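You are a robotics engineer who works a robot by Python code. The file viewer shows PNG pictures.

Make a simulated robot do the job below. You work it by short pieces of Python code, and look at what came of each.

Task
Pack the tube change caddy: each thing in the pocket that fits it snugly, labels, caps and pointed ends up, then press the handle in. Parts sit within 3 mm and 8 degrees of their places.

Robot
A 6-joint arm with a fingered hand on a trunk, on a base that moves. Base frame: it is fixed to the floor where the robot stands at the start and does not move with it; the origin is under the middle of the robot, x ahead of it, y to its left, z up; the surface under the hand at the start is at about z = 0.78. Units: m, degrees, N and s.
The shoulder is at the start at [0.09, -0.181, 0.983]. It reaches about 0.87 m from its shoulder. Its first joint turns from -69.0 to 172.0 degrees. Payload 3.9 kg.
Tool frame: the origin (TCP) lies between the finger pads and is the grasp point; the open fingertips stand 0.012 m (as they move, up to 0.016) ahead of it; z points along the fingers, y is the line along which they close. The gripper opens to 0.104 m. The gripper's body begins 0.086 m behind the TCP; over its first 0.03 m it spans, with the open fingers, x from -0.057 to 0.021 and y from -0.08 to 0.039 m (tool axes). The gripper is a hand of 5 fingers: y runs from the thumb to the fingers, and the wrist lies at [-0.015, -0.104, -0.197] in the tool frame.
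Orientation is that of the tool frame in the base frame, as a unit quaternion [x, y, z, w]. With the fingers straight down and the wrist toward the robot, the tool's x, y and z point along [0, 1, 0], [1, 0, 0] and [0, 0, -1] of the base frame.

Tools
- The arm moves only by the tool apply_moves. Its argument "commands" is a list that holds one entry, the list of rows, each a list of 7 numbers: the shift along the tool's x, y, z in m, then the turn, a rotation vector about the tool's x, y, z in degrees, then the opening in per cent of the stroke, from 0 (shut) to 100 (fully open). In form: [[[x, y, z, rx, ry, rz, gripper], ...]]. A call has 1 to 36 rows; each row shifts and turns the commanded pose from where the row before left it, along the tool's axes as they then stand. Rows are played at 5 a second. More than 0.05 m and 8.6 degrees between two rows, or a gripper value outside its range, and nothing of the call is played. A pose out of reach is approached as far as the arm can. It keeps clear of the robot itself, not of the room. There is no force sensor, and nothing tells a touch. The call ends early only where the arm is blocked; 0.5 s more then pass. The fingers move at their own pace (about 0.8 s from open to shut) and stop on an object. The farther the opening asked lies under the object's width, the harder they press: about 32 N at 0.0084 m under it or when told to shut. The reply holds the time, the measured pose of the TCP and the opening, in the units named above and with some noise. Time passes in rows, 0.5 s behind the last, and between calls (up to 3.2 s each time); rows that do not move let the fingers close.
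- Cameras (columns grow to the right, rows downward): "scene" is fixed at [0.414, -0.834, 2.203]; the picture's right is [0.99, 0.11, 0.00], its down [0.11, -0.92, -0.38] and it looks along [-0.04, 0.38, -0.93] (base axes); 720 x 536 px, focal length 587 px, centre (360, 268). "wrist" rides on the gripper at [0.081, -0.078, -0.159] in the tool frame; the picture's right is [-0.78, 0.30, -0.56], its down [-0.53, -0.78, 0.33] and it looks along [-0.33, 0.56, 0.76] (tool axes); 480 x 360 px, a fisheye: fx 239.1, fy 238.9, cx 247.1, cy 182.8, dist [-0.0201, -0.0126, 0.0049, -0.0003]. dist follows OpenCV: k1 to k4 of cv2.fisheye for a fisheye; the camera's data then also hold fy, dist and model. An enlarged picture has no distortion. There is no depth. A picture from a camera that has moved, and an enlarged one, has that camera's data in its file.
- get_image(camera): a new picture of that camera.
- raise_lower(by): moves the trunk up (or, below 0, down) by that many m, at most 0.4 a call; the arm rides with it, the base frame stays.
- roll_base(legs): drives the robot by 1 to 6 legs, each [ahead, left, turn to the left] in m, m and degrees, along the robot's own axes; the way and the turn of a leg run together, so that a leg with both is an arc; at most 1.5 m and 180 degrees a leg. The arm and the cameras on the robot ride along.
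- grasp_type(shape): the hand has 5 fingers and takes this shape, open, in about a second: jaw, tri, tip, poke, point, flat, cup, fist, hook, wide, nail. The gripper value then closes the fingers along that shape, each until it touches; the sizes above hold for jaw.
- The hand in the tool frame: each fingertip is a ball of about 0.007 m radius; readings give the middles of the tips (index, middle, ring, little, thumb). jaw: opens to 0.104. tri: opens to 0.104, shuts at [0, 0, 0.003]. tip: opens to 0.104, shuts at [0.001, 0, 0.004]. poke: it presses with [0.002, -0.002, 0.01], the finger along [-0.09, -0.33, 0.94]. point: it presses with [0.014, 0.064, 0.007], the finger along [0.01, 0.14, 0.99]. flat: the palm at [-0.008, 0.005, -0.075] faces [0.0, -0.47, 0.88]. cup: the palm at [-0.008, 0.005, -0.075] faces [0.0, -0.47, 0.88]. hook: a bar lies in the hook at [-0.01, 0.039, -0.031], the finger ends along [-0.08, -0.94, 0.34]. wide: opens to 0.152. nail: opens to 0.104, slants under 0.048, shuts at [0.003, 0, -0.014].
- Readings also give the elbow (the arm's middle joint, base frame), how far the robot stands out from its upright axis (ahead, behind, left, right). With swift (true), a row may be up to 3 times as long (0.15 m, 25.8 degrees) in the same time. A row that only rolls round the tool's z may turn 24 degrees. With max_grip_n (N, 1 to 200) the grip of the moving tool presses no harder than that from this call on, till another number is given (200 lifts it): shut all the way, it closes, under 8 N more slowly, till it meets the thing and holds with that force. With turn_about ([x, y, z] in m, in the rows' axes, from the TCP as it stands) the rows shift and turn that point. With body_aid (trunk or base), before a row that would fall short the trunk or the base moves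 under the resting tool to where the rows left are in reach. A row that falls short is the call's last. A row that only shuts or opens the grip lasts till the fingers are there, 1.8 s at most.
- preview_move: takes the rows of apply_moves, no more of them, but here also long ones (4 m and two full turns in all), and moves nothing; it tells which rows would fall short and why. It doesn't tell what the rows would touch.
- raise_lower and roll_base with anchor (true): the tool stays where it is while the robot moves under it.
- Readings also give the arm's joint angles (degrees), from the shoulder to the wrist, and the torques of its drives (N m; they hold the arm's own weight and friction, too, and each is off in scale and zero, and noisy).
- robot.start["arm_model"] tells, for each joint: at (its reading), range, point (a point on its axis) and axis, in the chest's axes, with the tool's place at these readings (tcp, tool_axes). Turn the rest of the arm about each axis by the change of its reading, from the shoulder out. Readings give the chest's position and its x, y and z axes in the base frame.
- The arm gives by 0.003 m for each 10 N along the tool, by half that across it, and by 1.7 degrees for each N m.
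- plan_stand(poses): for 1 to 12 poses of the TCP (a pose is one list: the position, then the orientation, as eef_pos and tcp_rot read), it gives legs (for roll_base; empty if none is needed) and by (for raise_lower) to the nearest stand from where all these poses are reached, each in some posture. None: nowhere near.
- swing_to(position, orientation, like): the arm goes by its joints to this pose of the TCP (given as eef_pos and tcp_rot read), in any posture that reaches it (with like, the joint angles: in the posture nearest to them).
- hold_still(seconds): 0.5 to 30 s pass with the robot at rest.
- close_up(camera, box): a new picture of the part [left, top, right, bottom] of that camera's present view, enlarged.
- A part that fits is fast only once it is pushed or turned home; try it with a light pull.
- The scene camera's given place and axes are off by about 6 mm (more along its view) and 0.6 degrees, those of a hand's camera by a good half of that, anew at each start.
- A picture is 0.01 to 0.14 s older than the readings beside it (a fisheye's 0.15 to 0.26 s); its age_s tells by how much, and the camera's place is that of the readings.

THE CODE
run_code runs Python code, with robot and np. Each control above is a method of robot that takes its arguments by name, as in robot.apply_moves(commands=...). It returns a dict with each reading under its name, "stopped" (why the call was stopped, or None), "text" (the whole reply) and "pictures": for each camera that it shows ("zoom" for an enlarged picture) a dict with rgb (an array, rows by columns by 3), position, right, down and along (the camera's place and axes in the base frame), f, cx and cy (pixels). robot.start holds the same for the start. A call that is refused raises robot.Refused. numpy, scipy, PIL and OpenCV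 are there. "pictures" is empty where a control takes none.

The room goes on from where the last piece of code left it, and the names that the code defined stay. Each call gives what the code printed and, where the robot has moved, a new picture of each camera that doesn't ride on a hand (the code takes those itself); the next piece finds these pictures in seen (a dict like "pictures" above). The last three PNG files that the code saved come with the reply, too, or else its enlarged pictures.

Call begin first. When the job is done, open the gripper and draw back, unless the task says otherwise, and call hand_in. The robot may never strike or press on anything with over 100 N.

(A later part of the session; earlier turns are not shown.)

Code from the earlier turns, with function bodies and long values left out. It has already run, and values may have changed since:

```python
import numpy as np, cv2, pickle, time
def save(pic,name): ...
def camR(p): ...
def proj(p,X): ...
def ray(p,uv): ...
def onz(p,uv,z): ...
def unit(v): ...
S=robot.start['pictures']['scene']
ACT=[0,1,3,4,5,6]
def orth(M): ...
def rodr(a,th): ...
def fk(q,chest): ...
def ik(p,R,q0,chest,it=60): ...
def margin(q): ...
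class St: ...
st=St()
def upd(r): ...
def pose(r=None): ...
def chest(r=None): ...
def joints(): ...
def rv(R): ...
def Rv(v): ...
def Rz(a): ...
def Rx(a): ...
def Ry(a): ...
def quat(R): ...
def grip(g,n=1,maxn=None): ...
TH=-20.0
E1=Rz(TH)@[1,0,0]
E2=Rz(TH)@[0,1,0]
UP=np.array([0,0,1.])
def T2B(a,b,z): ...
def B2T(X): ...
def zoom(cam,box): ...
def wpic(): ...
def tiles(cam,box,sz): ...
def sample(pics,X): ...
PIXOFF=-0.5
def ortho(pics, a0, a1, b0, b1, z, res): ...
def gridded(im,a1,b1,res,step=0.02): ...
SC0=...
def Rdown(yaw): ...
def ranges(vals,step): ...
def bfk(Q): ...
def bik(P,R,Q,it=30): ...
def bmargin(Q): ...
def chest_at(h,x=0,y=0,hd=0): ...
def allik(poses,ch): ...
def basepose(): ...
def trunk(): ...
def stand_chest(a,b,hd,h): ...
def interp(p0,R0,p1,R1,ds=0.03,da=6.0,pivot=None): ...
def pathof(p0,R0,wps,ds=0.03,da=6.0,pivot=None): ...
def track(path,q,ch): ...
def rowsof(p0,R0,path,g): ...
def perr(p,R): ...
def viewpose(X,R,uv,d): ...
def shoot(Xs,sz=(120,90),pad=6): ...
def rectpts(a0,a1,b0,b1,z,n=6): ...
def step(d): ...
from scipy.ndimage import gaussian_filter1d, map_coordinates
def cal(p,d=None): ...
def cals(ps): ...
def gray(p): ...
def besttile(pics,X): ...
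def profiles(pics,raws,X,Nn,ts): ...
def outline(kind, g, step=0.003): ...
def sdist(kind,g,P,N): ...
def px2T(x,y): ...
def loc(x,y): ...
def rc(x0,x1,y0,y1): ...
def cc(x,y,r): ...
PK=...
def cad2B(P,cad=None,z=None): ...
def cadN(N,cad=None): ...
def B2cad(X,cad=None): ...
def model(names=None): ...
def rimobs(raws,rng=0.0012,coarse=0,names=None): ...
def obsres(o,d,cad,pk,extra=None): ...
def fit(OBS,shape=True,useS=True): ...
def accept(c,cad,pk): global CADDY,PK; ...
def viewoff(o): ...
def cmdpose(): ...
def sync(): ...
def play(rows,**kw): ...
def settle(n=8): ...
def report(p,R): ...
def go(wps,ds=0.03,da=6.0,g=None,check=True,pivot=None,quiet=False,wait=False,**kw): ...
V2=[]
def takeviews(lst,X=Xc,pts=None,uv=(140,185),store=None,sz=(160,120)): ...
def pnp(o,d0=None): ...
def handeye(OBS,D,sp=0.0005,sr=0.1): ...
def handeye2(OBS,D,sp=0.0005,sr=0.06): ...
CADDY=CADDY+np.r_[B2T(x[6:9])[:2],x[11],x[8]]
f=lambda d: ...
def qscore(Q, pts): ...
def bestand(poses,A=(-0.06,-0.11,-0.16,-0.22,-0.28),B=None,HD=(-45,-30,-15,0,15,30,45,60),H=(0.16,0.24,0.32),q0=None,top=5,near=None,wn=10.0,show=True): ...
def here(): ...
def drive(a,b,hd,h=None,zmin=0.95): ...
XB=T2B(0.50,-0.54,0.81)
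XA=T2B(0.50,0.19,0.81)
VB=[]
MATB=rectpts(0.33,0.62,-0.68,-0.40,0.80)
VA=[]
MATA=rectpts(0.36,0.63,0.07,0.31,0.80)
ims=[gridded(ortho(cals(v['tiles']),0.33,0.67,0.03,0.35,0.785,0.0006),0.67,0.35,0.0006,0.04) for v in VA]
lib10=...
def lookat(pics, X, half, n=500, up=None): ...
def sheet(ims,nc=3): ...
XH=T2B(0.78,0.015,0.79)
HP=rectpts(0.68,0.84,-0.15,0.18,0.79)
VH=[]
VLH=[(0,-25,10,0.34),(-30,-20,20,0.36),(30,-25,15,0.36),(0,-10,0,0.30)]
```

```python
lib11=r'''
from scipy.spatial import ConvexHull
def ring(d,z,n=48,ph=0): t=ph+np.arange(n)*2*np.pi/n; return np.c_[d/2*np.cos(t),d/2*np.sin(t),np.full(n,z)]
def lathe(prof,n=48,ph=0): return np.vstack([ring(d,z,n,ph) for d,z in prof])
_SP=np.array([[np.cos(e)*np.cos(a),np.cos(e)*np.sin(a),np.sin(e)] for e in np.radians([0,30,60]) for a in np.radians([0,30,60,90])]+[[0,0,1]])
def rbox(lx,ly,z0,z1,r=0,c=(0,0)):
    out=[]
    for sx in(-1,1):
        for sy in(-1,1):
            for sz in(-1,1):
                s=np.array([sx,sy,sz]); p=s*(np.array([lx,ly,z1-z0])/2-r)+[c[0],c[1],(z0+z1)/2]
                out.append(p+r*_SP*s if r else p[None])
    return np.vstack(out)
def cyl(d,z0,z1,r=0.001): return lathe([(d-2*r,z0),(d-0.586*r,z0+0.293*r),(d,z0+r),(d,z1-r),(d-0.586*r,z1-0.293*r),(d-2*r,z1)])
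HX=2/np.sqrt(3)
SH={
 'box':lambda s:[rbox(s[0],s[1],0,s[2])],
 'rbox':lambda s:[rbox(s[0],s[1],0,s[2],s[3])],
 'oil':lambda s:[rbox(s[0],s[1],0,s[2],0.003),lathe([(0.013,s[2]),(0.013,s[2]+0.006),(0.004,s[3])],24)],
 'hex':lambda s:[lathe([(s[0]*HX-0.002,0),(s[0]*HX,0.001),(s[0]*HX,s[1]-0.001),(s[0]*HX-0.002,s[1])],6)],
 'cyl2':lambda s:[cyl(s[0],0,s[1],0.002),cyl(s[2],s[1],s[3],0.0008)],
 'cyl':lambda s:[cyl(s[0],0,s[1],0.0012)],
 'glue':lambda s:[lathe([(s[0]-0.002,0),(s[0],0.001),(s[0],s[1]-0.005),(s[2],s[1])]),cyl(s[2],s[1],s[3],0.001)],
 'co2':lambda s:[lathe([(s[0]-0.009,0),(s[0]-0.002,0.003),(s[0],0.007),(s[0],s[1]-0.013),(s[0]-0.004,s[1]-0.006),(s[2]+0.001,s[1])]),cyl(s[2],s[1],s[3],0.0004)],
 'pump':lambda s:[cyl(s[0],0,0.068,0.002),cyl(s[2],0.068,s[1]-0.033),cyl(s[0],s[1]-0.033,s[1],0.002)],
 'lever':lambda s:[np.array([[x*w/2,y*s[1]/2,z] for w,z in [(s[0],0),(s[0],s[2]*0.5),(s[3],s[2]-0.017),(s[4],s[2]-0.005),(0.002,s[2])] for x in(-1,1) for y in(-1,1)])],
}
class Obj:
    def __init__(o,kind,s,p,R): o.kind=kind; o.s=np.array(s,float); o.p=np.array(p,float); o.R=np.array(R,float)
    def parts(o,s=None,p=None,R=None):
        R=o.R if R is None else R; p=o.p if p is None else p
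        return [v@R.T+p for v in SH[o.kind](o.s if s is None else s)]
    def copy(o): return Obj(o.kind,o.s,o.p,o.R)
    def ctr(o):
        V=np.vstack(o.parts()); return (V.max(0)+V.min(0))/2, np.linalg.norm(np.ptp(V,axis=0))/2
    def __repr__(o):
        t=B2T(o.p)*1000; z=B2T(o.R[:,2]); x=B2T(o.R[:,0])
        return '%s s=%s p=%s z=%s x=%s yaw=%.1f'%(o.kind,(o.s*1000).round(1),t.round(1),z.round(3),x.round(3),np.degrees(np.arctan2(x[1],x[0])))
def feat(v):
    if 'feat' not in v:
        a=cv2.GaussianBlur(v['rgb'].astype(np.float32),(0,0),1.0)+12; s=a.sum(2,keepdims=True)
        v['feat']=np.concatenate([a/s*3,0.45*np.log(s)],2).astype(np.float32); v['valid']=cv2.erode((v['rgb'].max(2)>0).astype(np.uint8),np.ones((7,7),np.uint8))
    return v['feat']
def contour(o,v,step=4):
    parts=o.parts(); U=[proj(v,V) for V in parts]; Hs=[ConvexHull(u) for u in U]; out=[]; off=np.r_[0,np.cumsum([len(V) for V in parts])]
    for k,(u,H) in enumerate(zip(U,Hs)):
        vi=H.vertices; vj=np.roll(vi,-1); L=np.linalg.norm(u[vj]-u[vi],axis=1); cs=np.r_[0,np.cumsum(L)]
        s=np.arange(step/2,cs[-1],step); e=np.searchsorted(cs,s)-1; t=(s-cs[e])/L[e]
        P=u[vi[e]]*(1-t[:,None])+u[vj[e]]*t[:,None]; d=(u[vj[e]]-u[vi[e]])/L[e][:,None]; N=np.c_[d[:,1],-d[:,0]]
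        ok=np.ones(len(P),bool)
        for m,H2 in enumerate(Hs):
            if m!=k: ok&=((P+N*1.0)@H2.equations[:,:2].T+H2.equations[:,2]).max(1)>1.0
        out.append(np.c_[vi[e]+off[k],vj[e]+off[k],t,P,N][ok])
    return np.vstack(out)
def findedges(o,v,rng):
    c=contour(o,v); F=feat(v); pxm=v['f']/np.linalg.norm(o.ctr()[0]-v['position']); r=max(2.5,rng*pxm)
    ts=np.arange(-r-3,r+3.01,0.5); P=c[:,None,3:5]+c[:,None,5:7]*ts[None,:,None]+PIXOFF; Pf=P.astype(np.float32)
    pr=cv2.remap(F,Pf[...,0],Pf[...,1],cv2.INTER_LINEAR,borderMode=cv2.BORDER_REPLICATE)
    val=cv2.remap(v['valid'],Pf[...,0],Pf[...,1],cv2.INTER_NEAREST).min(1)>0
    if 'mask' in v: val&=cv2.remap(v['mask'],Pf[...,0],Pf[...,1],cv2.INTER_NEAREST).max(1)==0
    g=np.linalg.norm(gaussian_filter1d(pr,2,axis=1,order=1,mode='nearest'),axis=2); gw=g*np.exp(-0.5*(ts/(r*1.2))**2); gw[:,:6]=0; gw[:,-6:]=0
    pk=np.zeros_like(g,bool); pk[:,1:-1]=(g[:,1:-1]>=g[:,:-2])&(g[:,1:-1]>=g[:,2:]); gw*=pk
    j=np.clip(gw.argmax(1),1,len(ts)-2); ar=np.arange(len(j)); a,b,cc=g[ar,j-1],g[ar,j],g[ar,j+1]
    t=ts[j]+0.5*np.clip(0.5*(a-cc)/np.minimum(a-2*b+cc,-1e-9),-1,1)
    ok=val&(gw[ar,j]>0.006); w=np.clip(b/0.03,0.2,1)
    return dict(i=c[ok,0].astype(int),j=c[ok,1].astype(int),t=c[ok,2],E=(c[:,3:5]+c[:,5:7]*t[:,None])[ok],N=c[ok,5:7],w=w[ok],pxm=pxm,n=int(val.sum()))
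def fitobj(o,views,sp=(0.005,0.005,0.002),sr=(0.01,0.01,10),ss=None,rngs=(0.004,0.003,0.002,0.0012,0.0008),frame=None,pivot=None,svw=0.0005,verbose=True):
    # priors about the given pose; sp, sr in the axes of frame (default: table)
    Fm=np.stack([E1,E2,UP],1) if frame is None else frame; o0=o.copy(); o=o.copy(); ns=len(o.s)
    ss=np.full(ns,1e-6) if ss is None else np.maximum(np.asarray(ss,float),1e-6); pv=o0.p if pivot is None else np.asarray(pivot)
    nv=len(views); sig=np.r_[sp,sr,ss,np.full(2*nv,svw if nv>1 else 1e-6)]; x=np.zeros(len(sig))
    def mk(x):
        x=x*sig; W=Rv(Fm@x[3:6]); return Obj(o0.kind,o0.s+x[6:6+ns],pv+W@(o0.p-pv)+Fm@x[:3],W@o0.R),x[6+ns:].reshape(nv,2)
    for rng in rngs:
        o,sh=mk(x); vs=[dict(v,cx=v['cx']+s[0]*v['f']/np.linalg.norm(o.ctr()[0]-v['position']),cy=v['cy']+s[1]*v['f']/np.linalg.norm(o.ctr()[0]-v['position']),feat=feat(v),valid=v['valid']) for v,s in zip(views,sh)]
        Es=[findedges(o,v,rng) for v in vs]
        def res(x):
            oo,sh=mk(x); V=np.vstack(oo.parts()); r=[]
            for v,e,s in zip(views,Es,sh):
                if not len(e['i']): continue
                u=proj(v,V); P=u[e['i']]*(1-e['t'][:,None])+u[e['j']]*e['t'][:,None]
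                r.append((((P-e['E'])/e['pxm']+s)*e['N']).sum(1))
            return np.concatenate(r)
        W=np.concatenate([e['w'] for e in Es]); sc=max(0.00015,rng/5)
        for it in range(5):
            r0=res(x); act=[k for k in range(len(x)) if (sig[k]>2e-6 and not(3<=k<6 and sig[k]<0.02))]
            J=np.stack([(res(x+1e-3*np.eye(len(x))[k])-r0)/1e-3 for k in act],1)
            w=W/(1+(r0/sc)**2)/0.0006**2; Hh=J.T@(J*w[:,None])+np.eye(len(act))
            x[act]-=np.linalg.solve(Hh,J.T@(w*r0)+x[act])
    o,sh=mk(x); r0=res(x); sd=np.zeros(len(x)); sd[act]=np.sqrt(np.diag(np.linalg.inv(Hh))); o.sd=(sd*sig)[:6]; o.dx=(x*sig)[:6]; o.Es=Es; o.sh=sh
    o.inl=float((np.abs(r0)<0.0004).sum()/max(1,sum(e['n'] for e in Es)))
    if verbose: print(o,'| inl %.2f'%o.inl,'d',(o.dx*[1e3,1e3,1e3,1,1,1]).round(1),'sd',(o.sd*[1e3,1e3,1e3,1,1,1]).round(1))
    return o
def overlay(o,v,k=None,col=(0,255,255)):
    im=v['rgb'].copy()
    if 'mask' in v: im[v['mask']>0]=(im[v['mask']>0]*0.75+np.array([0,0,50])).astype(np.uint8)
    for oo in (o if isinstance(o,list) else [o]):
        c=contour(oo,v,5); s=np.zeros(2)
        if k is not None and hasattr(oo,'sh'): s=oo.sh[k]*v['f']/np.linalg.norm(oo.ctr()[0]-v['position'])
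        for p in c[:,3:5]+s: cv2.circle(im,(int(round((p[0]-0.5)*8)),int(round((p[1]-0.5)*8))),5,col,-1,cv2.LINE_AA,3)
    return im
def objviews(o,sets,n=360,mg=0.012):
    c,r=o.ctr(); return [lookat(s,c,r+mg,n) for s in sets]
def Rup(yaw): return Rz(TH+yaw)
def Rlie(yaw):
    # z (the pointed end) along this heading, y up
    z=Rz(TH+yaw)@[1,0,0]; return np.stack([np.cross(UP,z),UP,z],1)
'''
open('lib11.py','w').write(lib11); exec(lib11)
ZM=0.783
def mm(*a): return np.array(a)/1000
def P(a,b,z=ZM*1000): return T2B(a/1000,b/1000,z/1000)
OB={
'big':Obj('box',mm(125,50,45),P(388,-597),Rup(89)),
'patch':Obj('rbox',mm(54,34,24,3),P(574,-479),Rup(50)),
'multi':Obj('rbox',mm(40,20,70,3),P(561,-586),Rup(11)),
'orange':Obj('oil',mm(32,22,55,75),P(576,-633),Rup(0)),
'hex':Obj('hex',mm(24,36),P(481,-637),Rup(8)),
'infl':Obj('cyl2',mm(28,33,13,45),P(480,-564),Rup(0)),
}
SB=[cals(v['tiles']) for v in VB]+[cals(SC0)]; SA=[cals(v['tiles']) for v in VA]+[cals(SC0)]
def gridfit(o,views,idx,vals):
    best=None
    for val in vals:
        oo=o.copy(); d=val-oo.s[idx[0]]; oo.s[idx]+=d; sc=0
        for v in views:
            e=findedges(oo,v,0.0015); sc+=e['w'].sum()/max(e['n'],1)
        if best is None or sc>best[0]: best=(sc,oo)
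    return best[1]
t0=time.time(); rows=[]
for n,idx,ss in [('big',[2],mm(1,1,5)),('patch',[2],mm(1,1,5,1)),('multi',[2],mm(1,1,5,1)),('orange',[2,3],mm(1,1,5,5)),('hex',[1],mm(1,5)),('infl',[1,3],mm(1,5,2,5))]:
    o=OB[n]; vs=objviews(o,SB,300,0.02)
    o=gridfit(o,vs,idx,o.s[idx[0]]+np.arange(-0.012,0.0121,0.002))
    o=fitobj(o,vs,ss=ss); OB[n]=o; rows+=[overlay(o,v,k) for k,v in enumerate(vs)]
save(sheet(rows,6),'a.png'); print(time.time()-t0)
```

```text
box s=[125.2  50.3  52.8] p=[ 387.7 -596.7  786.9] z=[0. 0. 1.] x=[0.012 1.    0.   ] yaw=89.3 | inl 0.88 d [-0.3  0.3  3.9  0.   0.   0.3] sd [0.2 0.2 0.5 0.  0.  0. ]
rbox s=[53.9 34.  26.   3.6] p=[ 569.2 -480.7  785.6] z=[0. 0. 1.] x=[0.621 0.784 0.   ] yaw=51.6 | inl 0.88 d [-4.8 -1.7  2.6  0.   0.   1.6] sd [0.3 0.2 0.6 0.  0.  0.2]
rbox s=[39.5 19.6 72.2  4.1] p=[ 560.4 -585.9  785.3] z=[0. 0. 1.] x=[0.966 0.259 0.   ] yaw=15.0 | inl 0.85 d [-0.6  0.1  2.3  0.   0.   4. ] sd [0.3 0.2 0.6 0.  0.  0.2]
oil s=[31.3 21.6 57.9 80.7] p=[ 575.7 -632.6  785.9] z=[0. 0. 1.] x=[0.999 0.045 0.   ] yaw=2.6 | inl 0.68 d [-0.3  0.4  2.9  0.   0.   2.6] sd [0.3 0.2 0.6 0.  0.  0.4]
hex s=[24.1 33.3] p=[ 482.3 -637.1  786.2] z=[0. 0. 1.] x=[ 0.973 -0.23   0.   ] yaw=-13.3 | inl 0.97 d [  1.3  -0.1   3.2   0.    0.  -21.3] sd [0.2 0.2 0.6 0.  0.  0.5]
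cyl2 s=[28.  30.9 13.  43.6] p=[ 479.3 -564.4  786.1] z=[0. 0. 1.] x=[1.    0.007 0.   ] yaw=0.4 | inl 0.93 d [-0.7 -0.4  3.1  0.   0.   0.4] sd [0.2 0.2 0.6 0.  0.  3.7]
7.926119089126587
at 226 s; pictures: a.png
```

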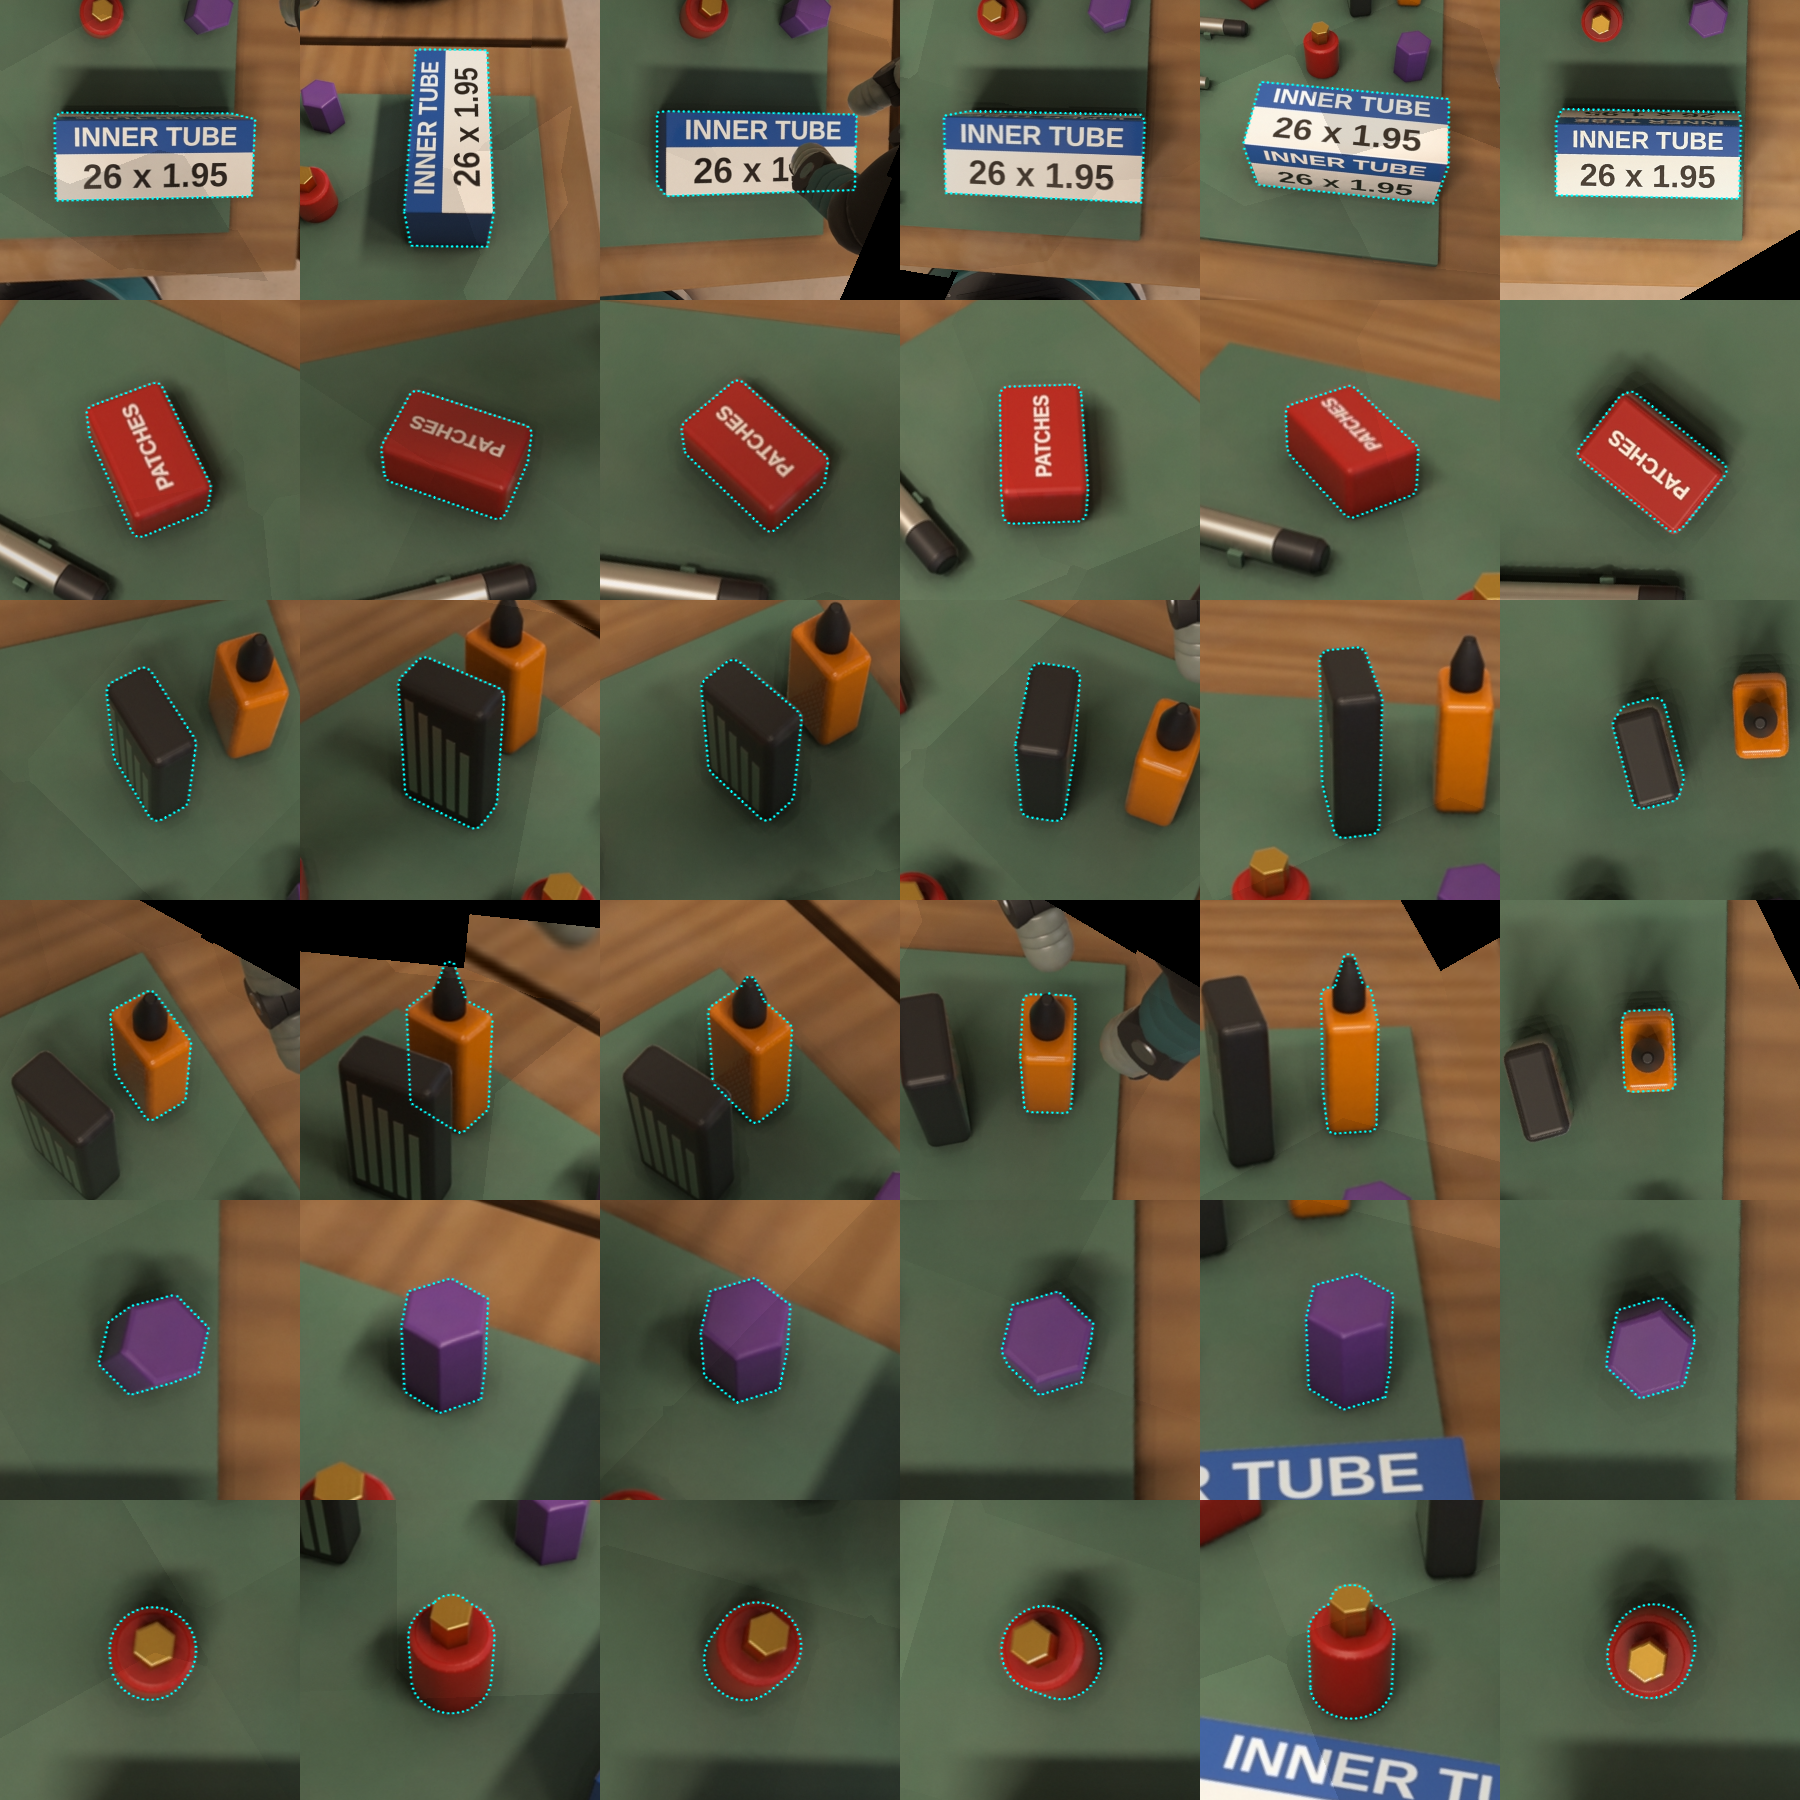

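```python
ZM=0.7862
def P(a,b,z=None): return T2B(a/1000,b/1000,ZM if z is None else z/1000)
SH['gauge']=lambda s:[cyl(s[0],0,s[1],0.0015)]
OB.update({
'small':Obj('box',mm(100,44,50),P(470,137),Rup(83)),
'tape':Obj('cyl',mm(44,20),P(450,245),Rup(0)),
'glue':Obj('glue',mm(18,52,10,66),P(495,236),Rup(0)),
'jar':Obj('cyl2',mm(36,64,36,80),P(597,138),Rup(0)),
'pump':Obj('pump',mm(26,200,24),P(540,102,799),Rlie(89.5)),
'L1':Obj('lever',mm(22,7,110,18,11),P(394,297,790),Rlie(0.5)),
'L2':Obj('lever',mm(22,7,110,18,11),P(597,289,790),Rlie(-87)),
'L3':Obj('lever',mm(22,7,110,18,11),P(376,229,793),Rlie(-77)@Rz(-20)),
'coA':Obj('co2',mm(22,75,9,86),P(443.5,-388,797),Rlie(-90.5)),
'coB':Obj('co2',mm(22,75,9,86),P(390.5,-388,797),Rlie(-90.5)),
'coC':Obj('co2',mm(22,75,9,86),P(337.5,-388,797),Rlie(-90.5)),
'gauge':Obj('gauge',mm(14,101),P(512.5,-390,793),Rlie(-90.5)),
})
rows=[]
for n,idx,ss in [('small',[2],mm(1,1,5)),('tape',[1],mm(1,5)),('glue',[1,3],mm(1,5,2,5)),('jar',[1,3],mm(1,5,1,5))]:
    o=OB[n]; vs=objviews(o,SA,300,0.02)
    o=gridfit(o,vs,idx,o.s[idx[0]]+np.arange(-0.012,0.0121,0.002))
    o=fitobj(o,vs,ss=ss,sp=(0.005,0.005,0.0007)); OB[n]=o; rows+=[overlay(o,v,k) for k,v in enumerate(vs)]
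o=OB['pump']; vs=objviews(o,SA,300,0.01); o=fitobj(o,vs,ss=mm(1,2,1),sr=(0.01,1,3)); OB['pump']=o; rows+=[overlay(o,v,k) for k,v in enumerate(vs)]
save(sheet(rows,6),'a.png'); rows=[]
for n in ['L1','L2','L3']:
    o=OB[n]; vs=objviews(o,SA,300,0.01); o=fitobj(o,vs,ss=mm(1,0.5,2,2,2),sr=(3,15,5) if n=='L3' else (1,1,5)); OB[n]=o; rows+=[overlay(o,v,k) for k,v in enumerate(vs)]
for n in ['coA','coB','coC','gauge']:
    o=OB[n]; vs=objviews(o,SB,300,0.01); o=fitobj(o,vs,ss=mm(0.3,2,1,2) if n!='gauge' else mm(0.3,3),sr=(0.01,0.01,3)); OB[n]=o
    if n!='coB': rows+=[overlay(o,v,k) for k,v in enumerate(vs)]
save(sheet(rows,6),'b.png')
```

```text
box s=[99.3 43.5 45.8] p=[473.3 138.8 785.5] z=[0. 0. 1.] x=[0.116 0.993 0.   ] yaw=83.4 | inl 0.79 d [ 3.3  1.8 -0.7  0.   0.   0.4] sd [0.2 0.2 0.4 0.  0.  0.1]
cyl s=[44.9 18.8] p=[448.7 245.9 785.7] z=[0. 0. 1.] x=[1.    0.005 0.   ] yaw=0.3 | inl 0.86 d [-1.3  0.9 -0.5  0.   0.   0.3] sd [0.2 0.3 0.5 0.  0.  2.3]
glue s=[17.7 50.1 10.7 64. ] p=[495.1 234.7 785.4] z=[0. 0. 1.] x=[1.    0.031 0.   ] yaw=1.8 | inl 0.74 d [ 0.1 -1.3 -0.8  0.   0.   1.8] sd [0.2 0.3 0.5 0.  0.  6.5]
cyl2 s=[36.5 52.6 35.6 67.9] p=[596.1 137.6 785.6] z=[0. 0. 1.] x=[ 1.    -0.003  0.   ] yaw=-0.2 | inl 0.91 d [-0.9 -0.4 -0.6  0.   0.  -0.2] sd [0.3 0.2 0.4 0.  0.  2.9]
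pump s=[ 25.9 198.6  23. ] p=[539.   99.8 796.6] z=[0.014 1.    0.   ] x=[-1.     0.014 -0.001] yaw=179.2 | inl 0.68 d [-1.  -2.2 -2.4  0.  -0.1 -0.3] sd [0.3 0.3 0.5 0.  1.  0. ]
lever s=[ 21.9   6.4 112.1  17.1  11.8] p=[394.  295.3 788.6] z=[ 1.    -0.002 -0.   ] x=[ 0.002  1.    -0.015] yaw=89.9 | inl 0.83 d [ 0.  -1.7 -1.4 -0.9  0.  -0.6] sd [0.3 0.4 0.7 0.8 0.2 0.1]
lever s=[ 22.3   6.1 111.5  17.7  12.4] p=[595.9 287.3 787.9] z=[ 0.058 -0.998  0.001] x=[ 0.998  0.058 -0.016] yaw=3.3 | inl 0.84 d [-1.1 -1.7 -2.1 -0.1  0.9  0.3] sd [0.4 0.5 0.6 0.2 0.7 0.1]
lever s=[ 22.3   7.3 111.1  17.9  13.7] p=[378.  229.9 793. ] z=[ 0.224 -0.975 -0.016] x=[ 0.942  0.22  -0.253] yaw=13.2 | inl 0.78 d [ 2.   0.9 -0.   2.1 -5.  -0.1] sd [0.2 0.4 0.7 0.4 1.3 0.1]
co2 s=[22.  75.3  9.2 86.6] p=[ 444.6 -390.9  797. ] z=[-0.013 -1.     0.   ] x=[ 1.    -0.013  0.   ] yaw=-0.7 | inl 0.77 d [ 1.1 -2.9 -0.   0.   0.  -0.2] sd [0.2 0.3 0.6 0.  0.  0.1]
co2 s=[22.  75.2  9.1 86.4] p=[ 392.7 -390.3  797.1] z=[-0.012 -1.     0.   ] x=[ 1.    -0.012  0.   ] yaw=-0.7 | inl 0.75 d [ 2.2 -2.3  0.1  0.   0.  -0.2] sd [0.2 0.4 0.6 0.  0.  0.1]
co2 s=[22.3 75.4  9.5 86.4] p=[ 340.7 -389.4  797.4] z=[-0.013 -1.     0.   ] x=[ 1.    -0.013  0.   ] yaw=-0.7 | inl 0.64 d [ 3.2 -1.4  0.4  0.   0.  -0.2] sd [0.3 0.4 0.6 0.  0.  0.1]
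gauge s=[ 13.8 102.4] p=[ 512.1 -390.7  792.7] z=[-0.015 -1.     0.   ] x=[ 1.    -0.015  0.   ] yaw=-0.9 | inl 0.67 d [-0.4 -0.7 -0.3  0.   0.  -0.4] sd [0.3 0.4 0.6 0.  0.  0.1]
at 226 s; pictures: a.png, b.png
```

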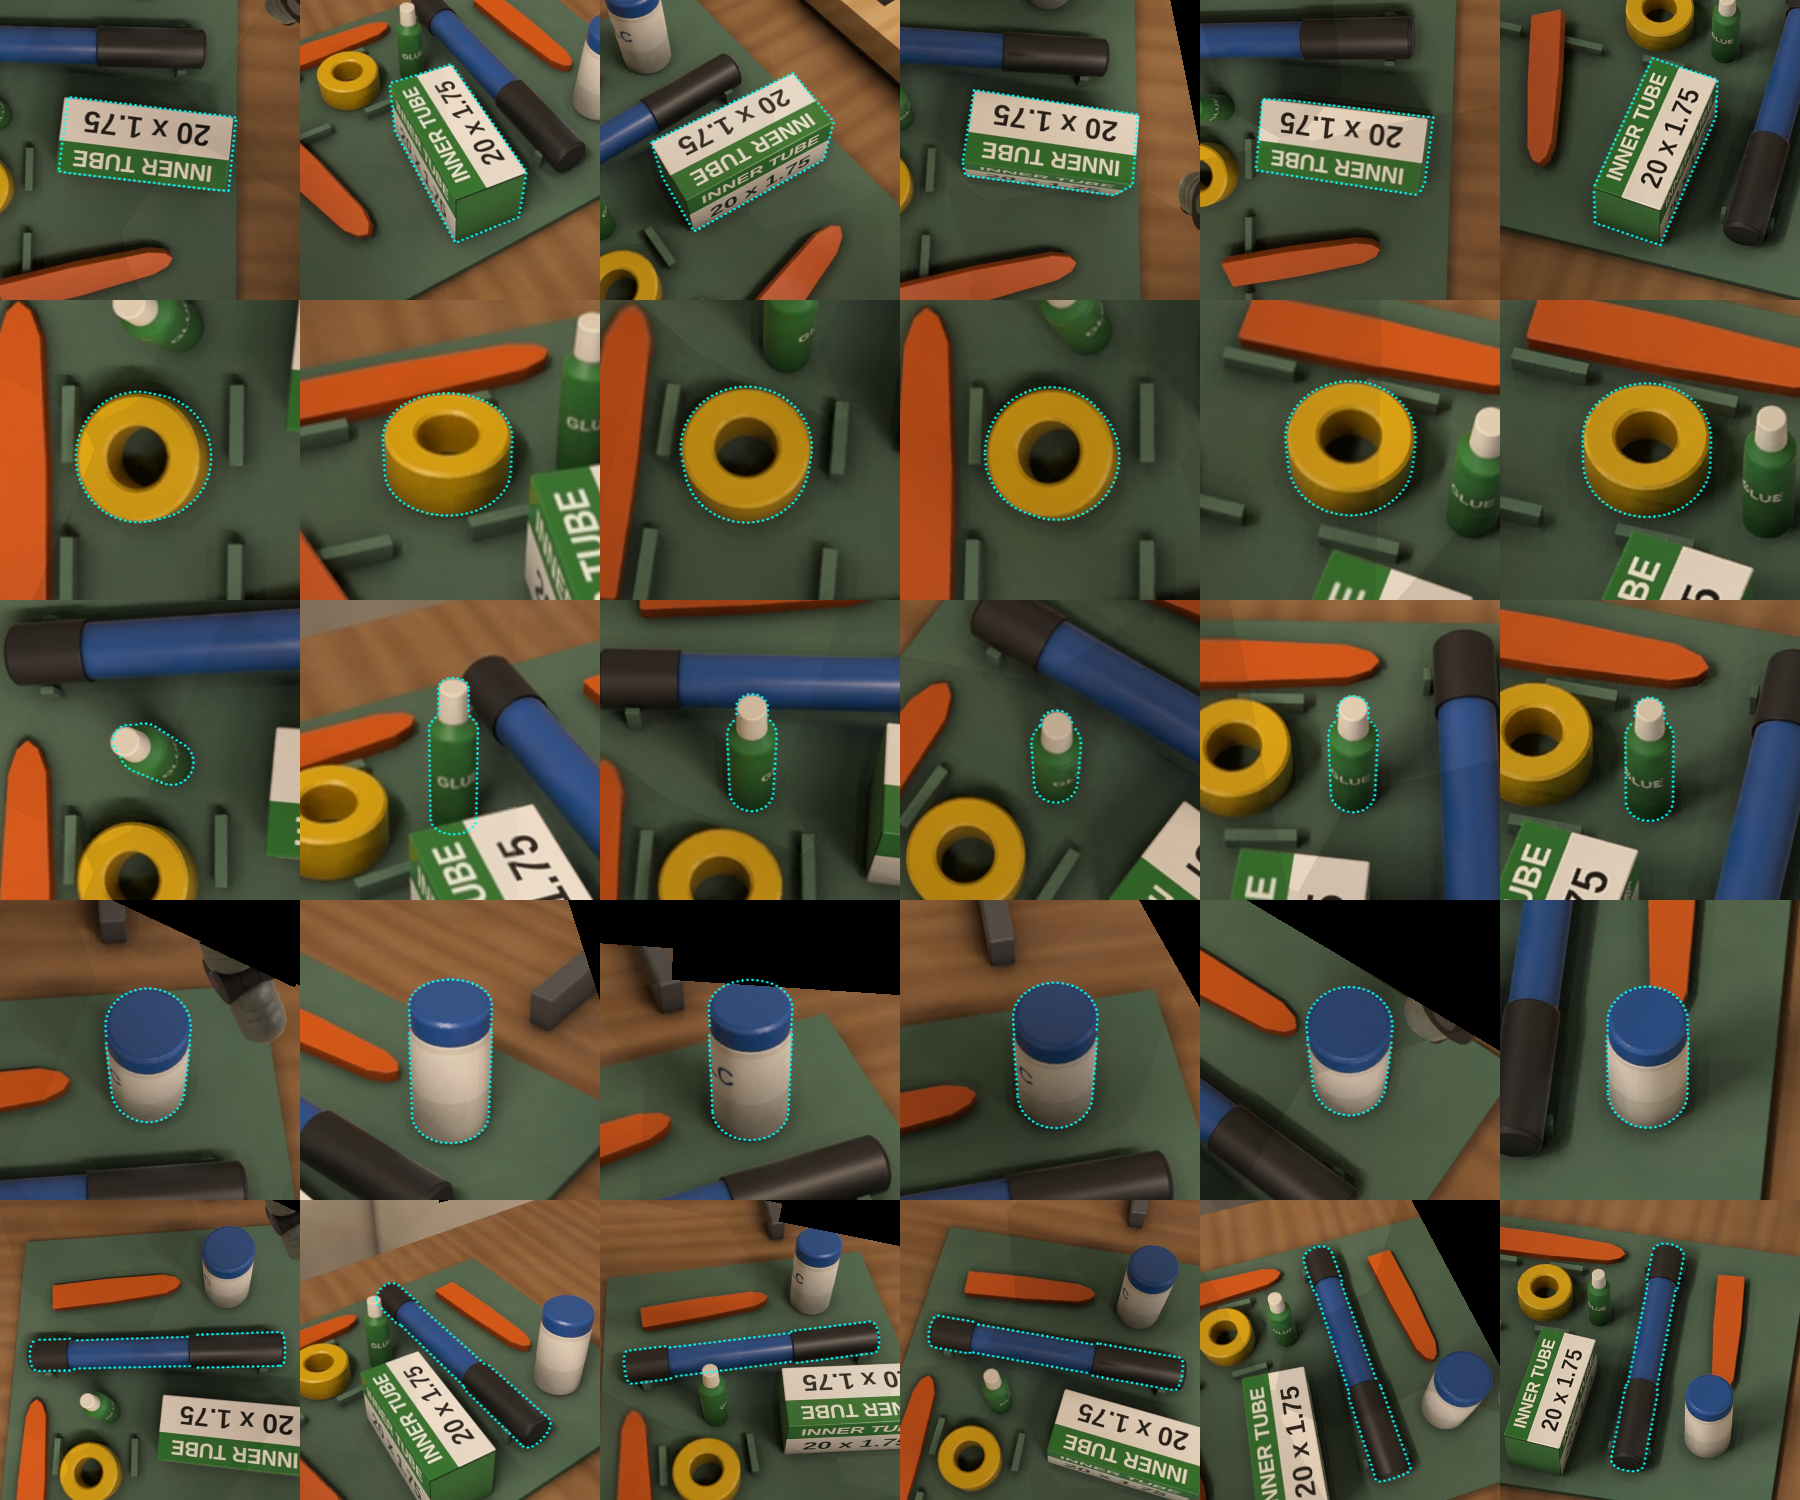

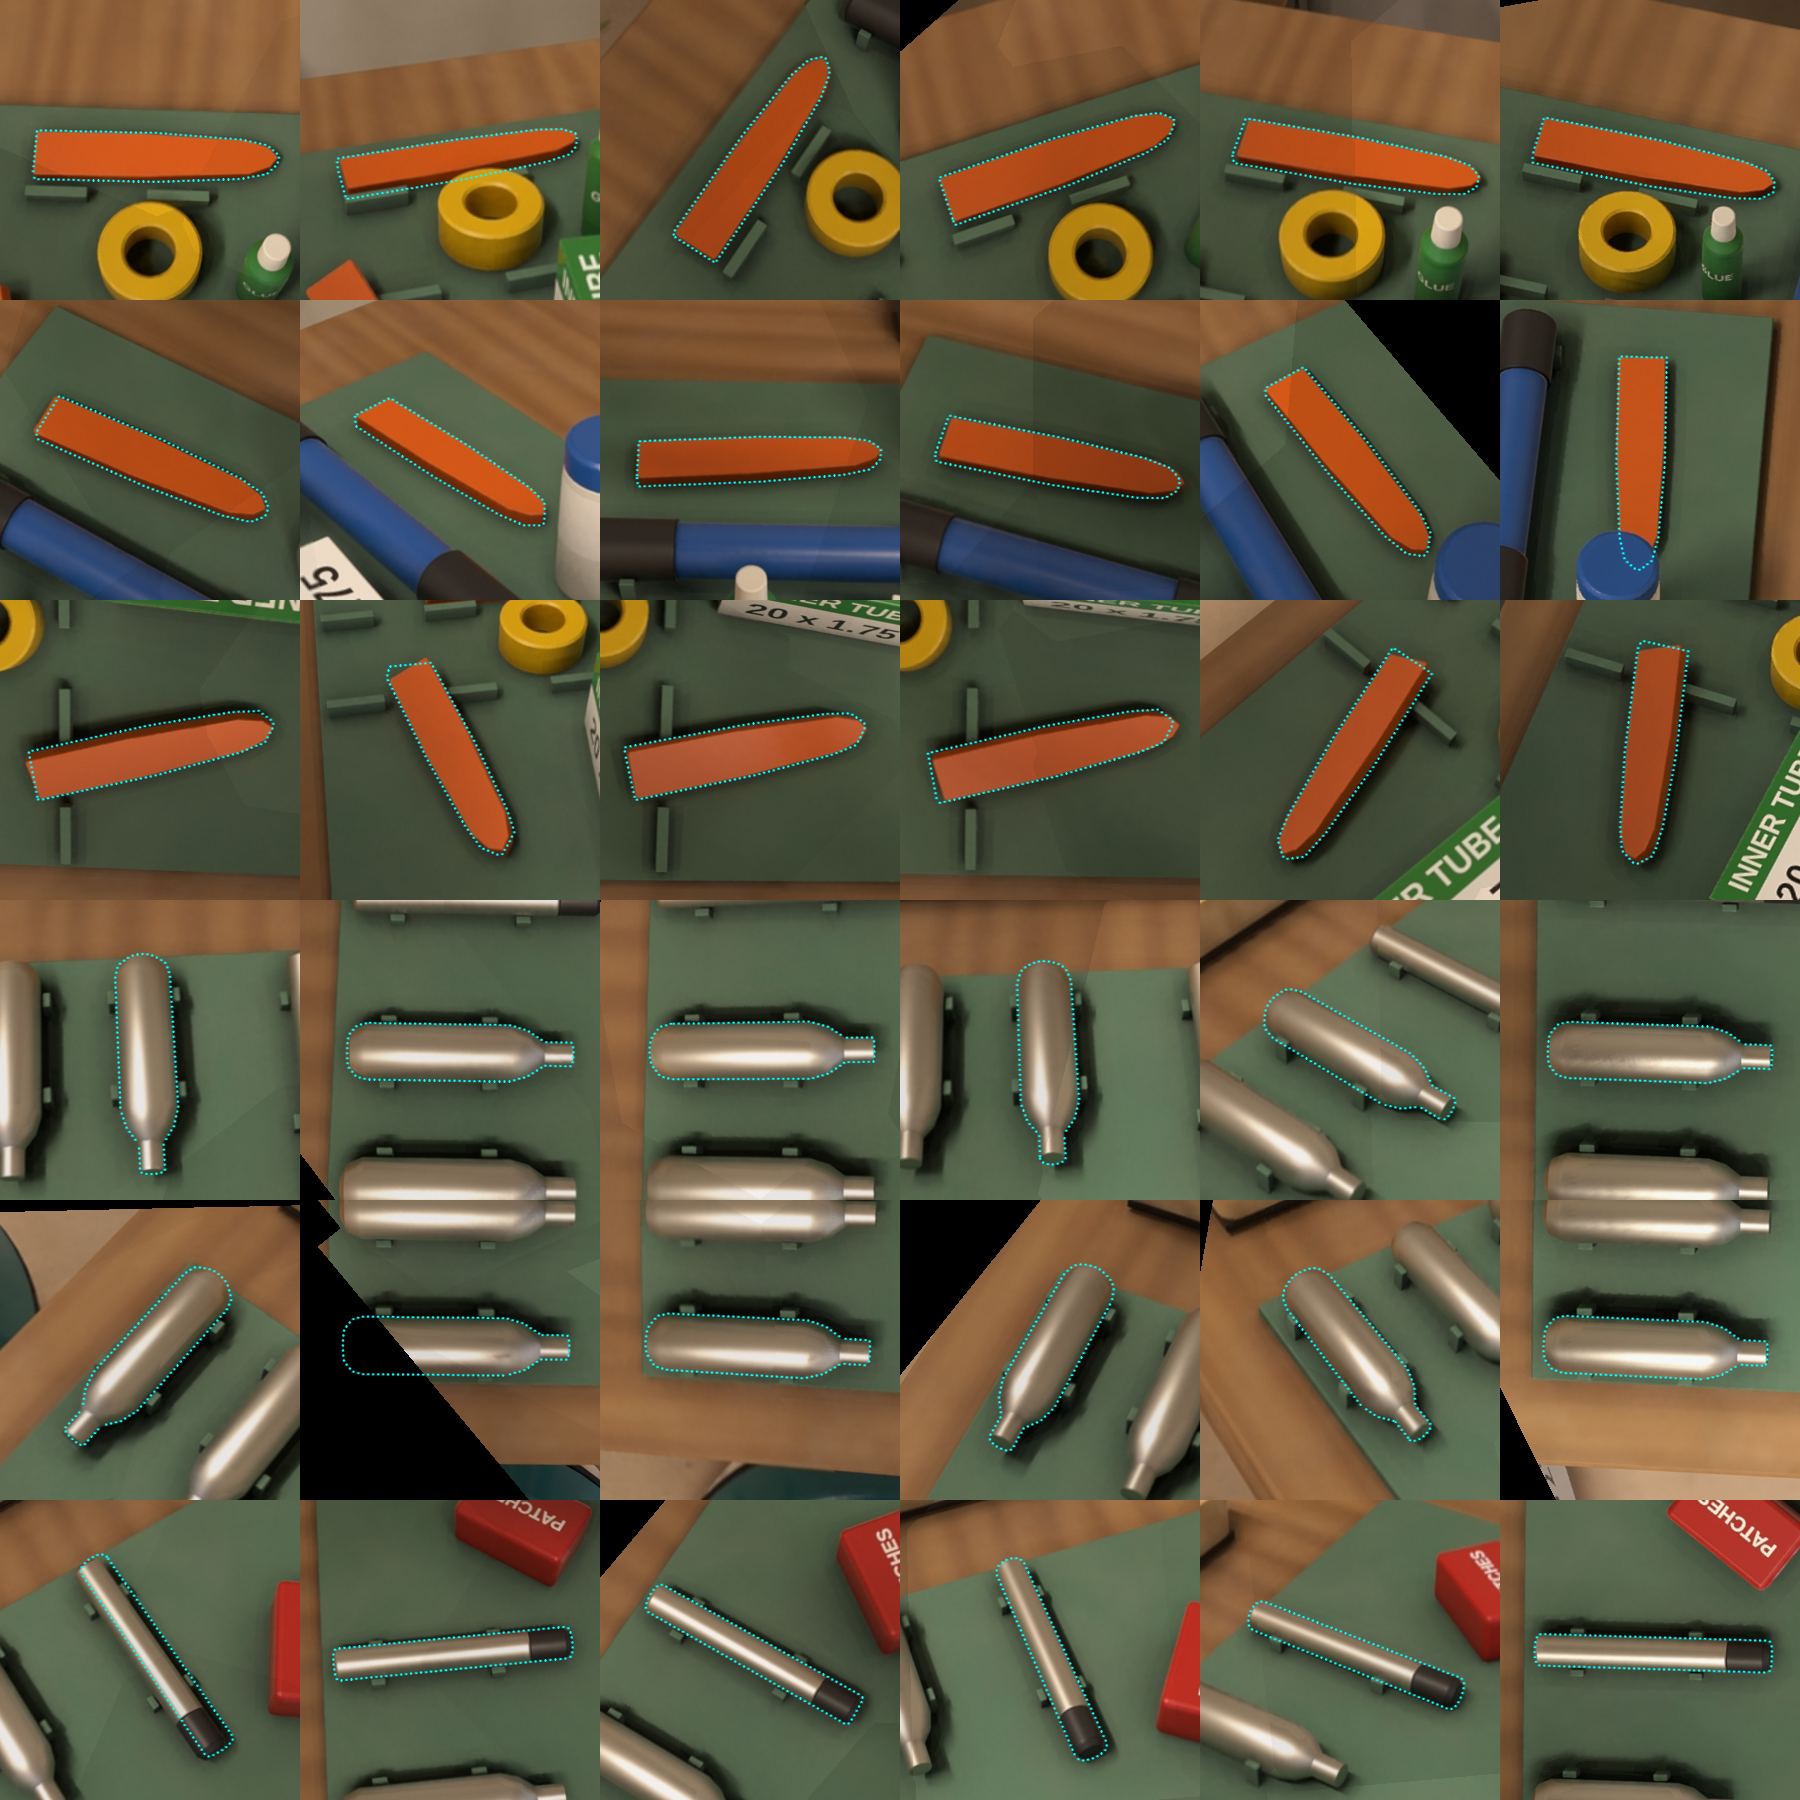

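```python
DEP={}
for n in PK:
    Pp,N=outline(*PK[n],step=0.002); sc=[]; ds=np.arange(0.006,0.04,0.0005)
    for d in ds:
        tot=[]
        for v in V2[:8]:
            raws=v['tiles']; pics=v.setdefault('cal',cals(raws)); C=pics[0]['position']
            X=cad2B(Pp,z=CADDY[3]-d); top=C+(X-C)*((CADDY[3]-C[2])/(X[:,2]-C[2]))[:,None]; q=B2cad(top)-PK[n][1][:2]; g=PK[n][1]
            ins=(np.linalg.norm(q,axis=1)<g[2]/2-0.0015) if PK[n][0]!='r' else (np.abs(q)<g[2:4]/2-0.0015).all(1)
            if ins.sum()<1: continue
            pr,k=profiles(pics,raws,X[ins],cadN(N[ins]),np.array([-0.0004,0.0004])); tot+=list(np.log(pr[:,1,0]+5)-np.log(pr[:,0,0]+5))
        sc.append(np.nansum(tot)/(len(tot)+5))
    DEP[n]=ds[np.argmax(sc)]; print(n,DEP[n],round(max(sc),2))
go((T2B(0.55,-0.1,1.02),Rdown(20)))
cam=cal(SC0[0])['position']
def Rfrom(x,z):
    x=unit(x); z=unit(z-x*(z@x)); return np.stack([x,np.cross(z,x),z],1)
pH=T2B(0.56,-0.12,1.12); Rh1=Rfrom(cam-pH,T2B(0.6,0.8,0))
print(ik(pH,Rh1,joints(),chest()))
Rh2=Rh1@Rz(-90); print(ik(pH,Rh2,joints(),chest()))
```

```text
big 0.027500000000000017 0.26
small 0.027500000000000017 0.37
tape 0.009500000000000003 0.24
sockL 0.026000000000000016 0.35
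sockR 0.026500000000000017 0.36
pump 0.012000000000000005 0.38
co1 0.02850000000000002 0.39
co2 0.028000000000000018 0.36
co3 0.028000000000000018 0.4
infl 0.016000000000000007 0.3
gauge 0.027000000000000017 0.44
glue 0.024000000000000014 0.3
jar 0.028000000000000018 0.29
lev1 0.03000000000000002 0.47
lev2 0.03050000000000002 0.45
lev3 0.02850000000000002 0.4
patch 0.012500000000000006 0.36
multi 0.02900000000000002 0.39
hex 0.01850000000000001 0.35
orange 0.027000000000000017 0.24
at [ 0.5516 -0.1025  1.0196] err mm [ 1.6 -2.5 -0.4] deg [-0.  -0.2  0.2] q [ 15  38   0 117  21 -96  36] w 0.0208
(array([-17.5759,  41.075 ,   0.    , 114.7217, -51.204 , -48.8453, 172.    ]), np.float64(0.17549818639689255))
(array([  -9.3367,   46.2044,    0.    ,   82.5152, -123.7024,  -65.275 ,  172.    ]), np.float64(0.14105476533134945))
at 228 s; pictures: scene
```

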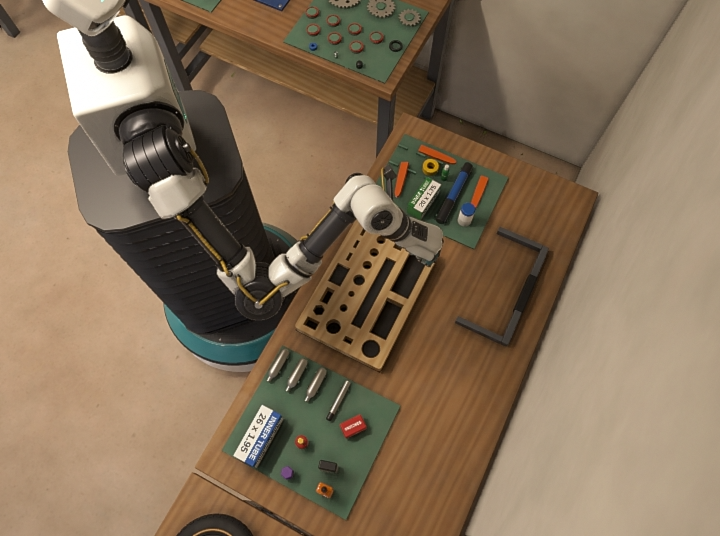

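```python
def tryp(wps,start=None,q=None,ch=None):
    p0,R0=start or st.cmd; Qs,w=track(pathof(p0,R0,wps,0.03,5),joints() if q is None else q,ch or chest())
    pts=np.array([fk(q,ch or chest())[2] for q in Qs]); return w,qscore(Qs,pts).min(),Qs[-1].round(0)[ACT]
for psi in (60,90,120):
  for pH in [T2B(0.56,0.1,1.15),T2B(0.5,0.2,1.2),T2B(0.6,0.15,1.1)]:
    Rh1=Rfrom(cam-pH,Rz(TH+psi)@[1,0,0]); print(psi,B2T(pH),tryp([(pH,Rh1)]))
for psi in (0,30,60):
  for pH in [T2B(0.65,0.1,1.15),T2B(0.6,0.2,1.2)]:
    y=unit(cam-pH); z=Rz(TH+psi)@[1,0,0]; z=unit(z-y*(z@y)); Rh2=np.stack([np.cross(y,z),y,z],1); print('y',psi,B2T(pH),tryp([(pH,Rh2)]))
```

```text
60 [0.56 0.1  1.15] (np.float64(0.10052807456088735), np.float64(0.0), array([ 18.,  -3.,  90., -74., -32., 172.]))
60 [0.5 0.2 1.2] (np.float64(0.09770369342698924), np.float64(0.0), array([ 27., -21.,  83., -87., -38., 172.]))
60 [0.6  0.15 1.1 ] (np.float64(0.28239825720647166), np.float64(0.0), array([  25.,    3.,   66., -100.,  -30.,  172.]))
90 [0.56 0.1  1.15] (np.float64(8.493903944812621e-05), np.float64(-7.978208420824267), array([15., 10., 95., 30.,  4., 98.]))
90 [0.5 0.2 1.2] (np.float64(0.022433868674610023), np.float64(-6.289427600798449), array([ 23., -12.,  91.,  -0.,   2., 111.]))
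90 [0.6  0.15 1.1 ] (np.float64(0.07847493272990776), np.float64(0.0), array([ 29.,  20.,  59., 164., -27., -42.]))
120 [0.56 0.1  1.15] (np.float64(1.9751008160074326e-05), np.float64(11.50247851590315), array([ 37.,  29.,  53., 152., -61., -11.]))
120 [0.5 0.2 1.2] (np.float64(2.1633765082061613e-05), np.float64(17.9325044669704), array([ 39.,  17.,  62., 146., -50., -10.]))
120 [0.6  0.15 1.1 ] (np.float64(0.053966880248212334), np.float64(-19.170308312332793), array([ 52.,  23.,  21., 147., -77., -21.]))
y 0 [0.65 0.1  1.15] (np.float64(5.384767548995853e-05), np.float64(5.881245092200152), array([  47.,    2.,   35., -122.,  -75.,  150.]))
y 0 [0.6 0.2 1.2] (np.float64(6.825647251076347e-05), np.float64(-15.646170989875987), array([  66.,   -9.,    8., -121.,  -87.,  155.]))
y 30 [0.65 0.1  1.15] (np.float64(0.02934890538494382), np.float64(0.0), array([  40.,   10.,   41., -139.,  -65.,  172.]))
y 30 [0.6 0.2 1.2] (np.float64(9.029310717445843e-05), np.float64(1.3231455004044506), array([  51.,   -2.,   32., -139.,  -71.,  171.]))
y 60 [0.65 0.1  1.15] (np.float64(0.23513718792755048), np.float64(-3.05718959438791), array([  46.,   19.,   24., -163.,  -78.,  172.]))
y 60 [0.6 0.2 1.2] (np.float64(0.17751623124176566), np.float64(-4.8438086238225795), array([  53.,    7.,   22., -161.,  -76.,  172.]))
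at 228 s; pictures: none, as the robot has not moved
```

```python
pH=T2B(0.5,0.2,1.2); Rh1=Rfrom(cam-pH,Rz(TH+120)@[1,0,0])
go((pH,Rh1),wait=True)
def handpic(ax,off=0.0,ext=((-0.12,0.10),(0.03,-0.17)),res=0.0005):
    p,R=pose(); sc=cal(SC0[0]); S2=dict(S,cam='scene'); S2=cal(S2)
    u=np.arange(ext[0][0],ext[0][1],res); w=np.arange(ext[1][1],ext[1][0],res); U,W=np.meshgrid(u,w)
    L=np.stack([np.full_like(U,off),U,W],-1) if ax=='x' else np.stack([U,np.full_like(U,off),W],-1)
    X=L@R.T+p; uv=proj(S2,X[::20,::20].reshape(-1,3)); c=(uv.max(0)+uv.min(0))/2; h=max(np.ptp(uv[:,1])/2,np.ptp(uv[:,0])/2*0.745)+3
    box=np.array([c[0]-h*1.343,c[1]-h,c[0]+h*1.343,c[1]+h]); box=np.clip(box,0,[720,536,720,536])
    z=cal(zoom('scene',box)); im=sample([z],X).copy()
    for t in np.arange(-0.2,0.2,0.02):
        x=int(round((t-u[0])/res)); y=int(round((t-w[0])/res)); o=im.copy()
        cv2.line(o,(x,0),(x,2000),(255,255,0) if abs(t)>1e-6 else (255,0,0),1); cv2.line(o,(0,y),(2000,y),(255,255,0) if abs(t)>1e-6 else (255,0,0),1)
        im=(im*0.7+o*0.3).astype(np.uint8); cv2.putText(im,'%d'%round(t*1000),(x-10,len(w)-4),0,0.35,(255,255,255),1); cv2.putText(im,'%d'%round(t*1000),(2,y+4),0,0.35,(255,255,255),1)
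    for f in st.last['fingertips']:
        cv2.circle(im,(int((f[1 if ax=='x' else 0]-u[0])/res),int((f[2]-w[0])/res)),14,(0,255,255),1)
    return im
ims=[]
for sh,gs in [('tip',[12,25,50]),('jaw',[25,50]),('nail',[30])]:
    upd(robot.grasp_type(shape=sh))
    for g in gs:
        grip(g); settle(); ims.append(handpic('x'))
save(sheet(ims,3),'a.png')
```

```text
at [0.4987 0.2019 1.2006] err mm [-1.3  1.9  0.6] deg [ 0.3  0.1 -0.2] q [ 38  17   0  65 146 -48 -10] w 0.0208
at 249 s; pictures: scene, a.png
```

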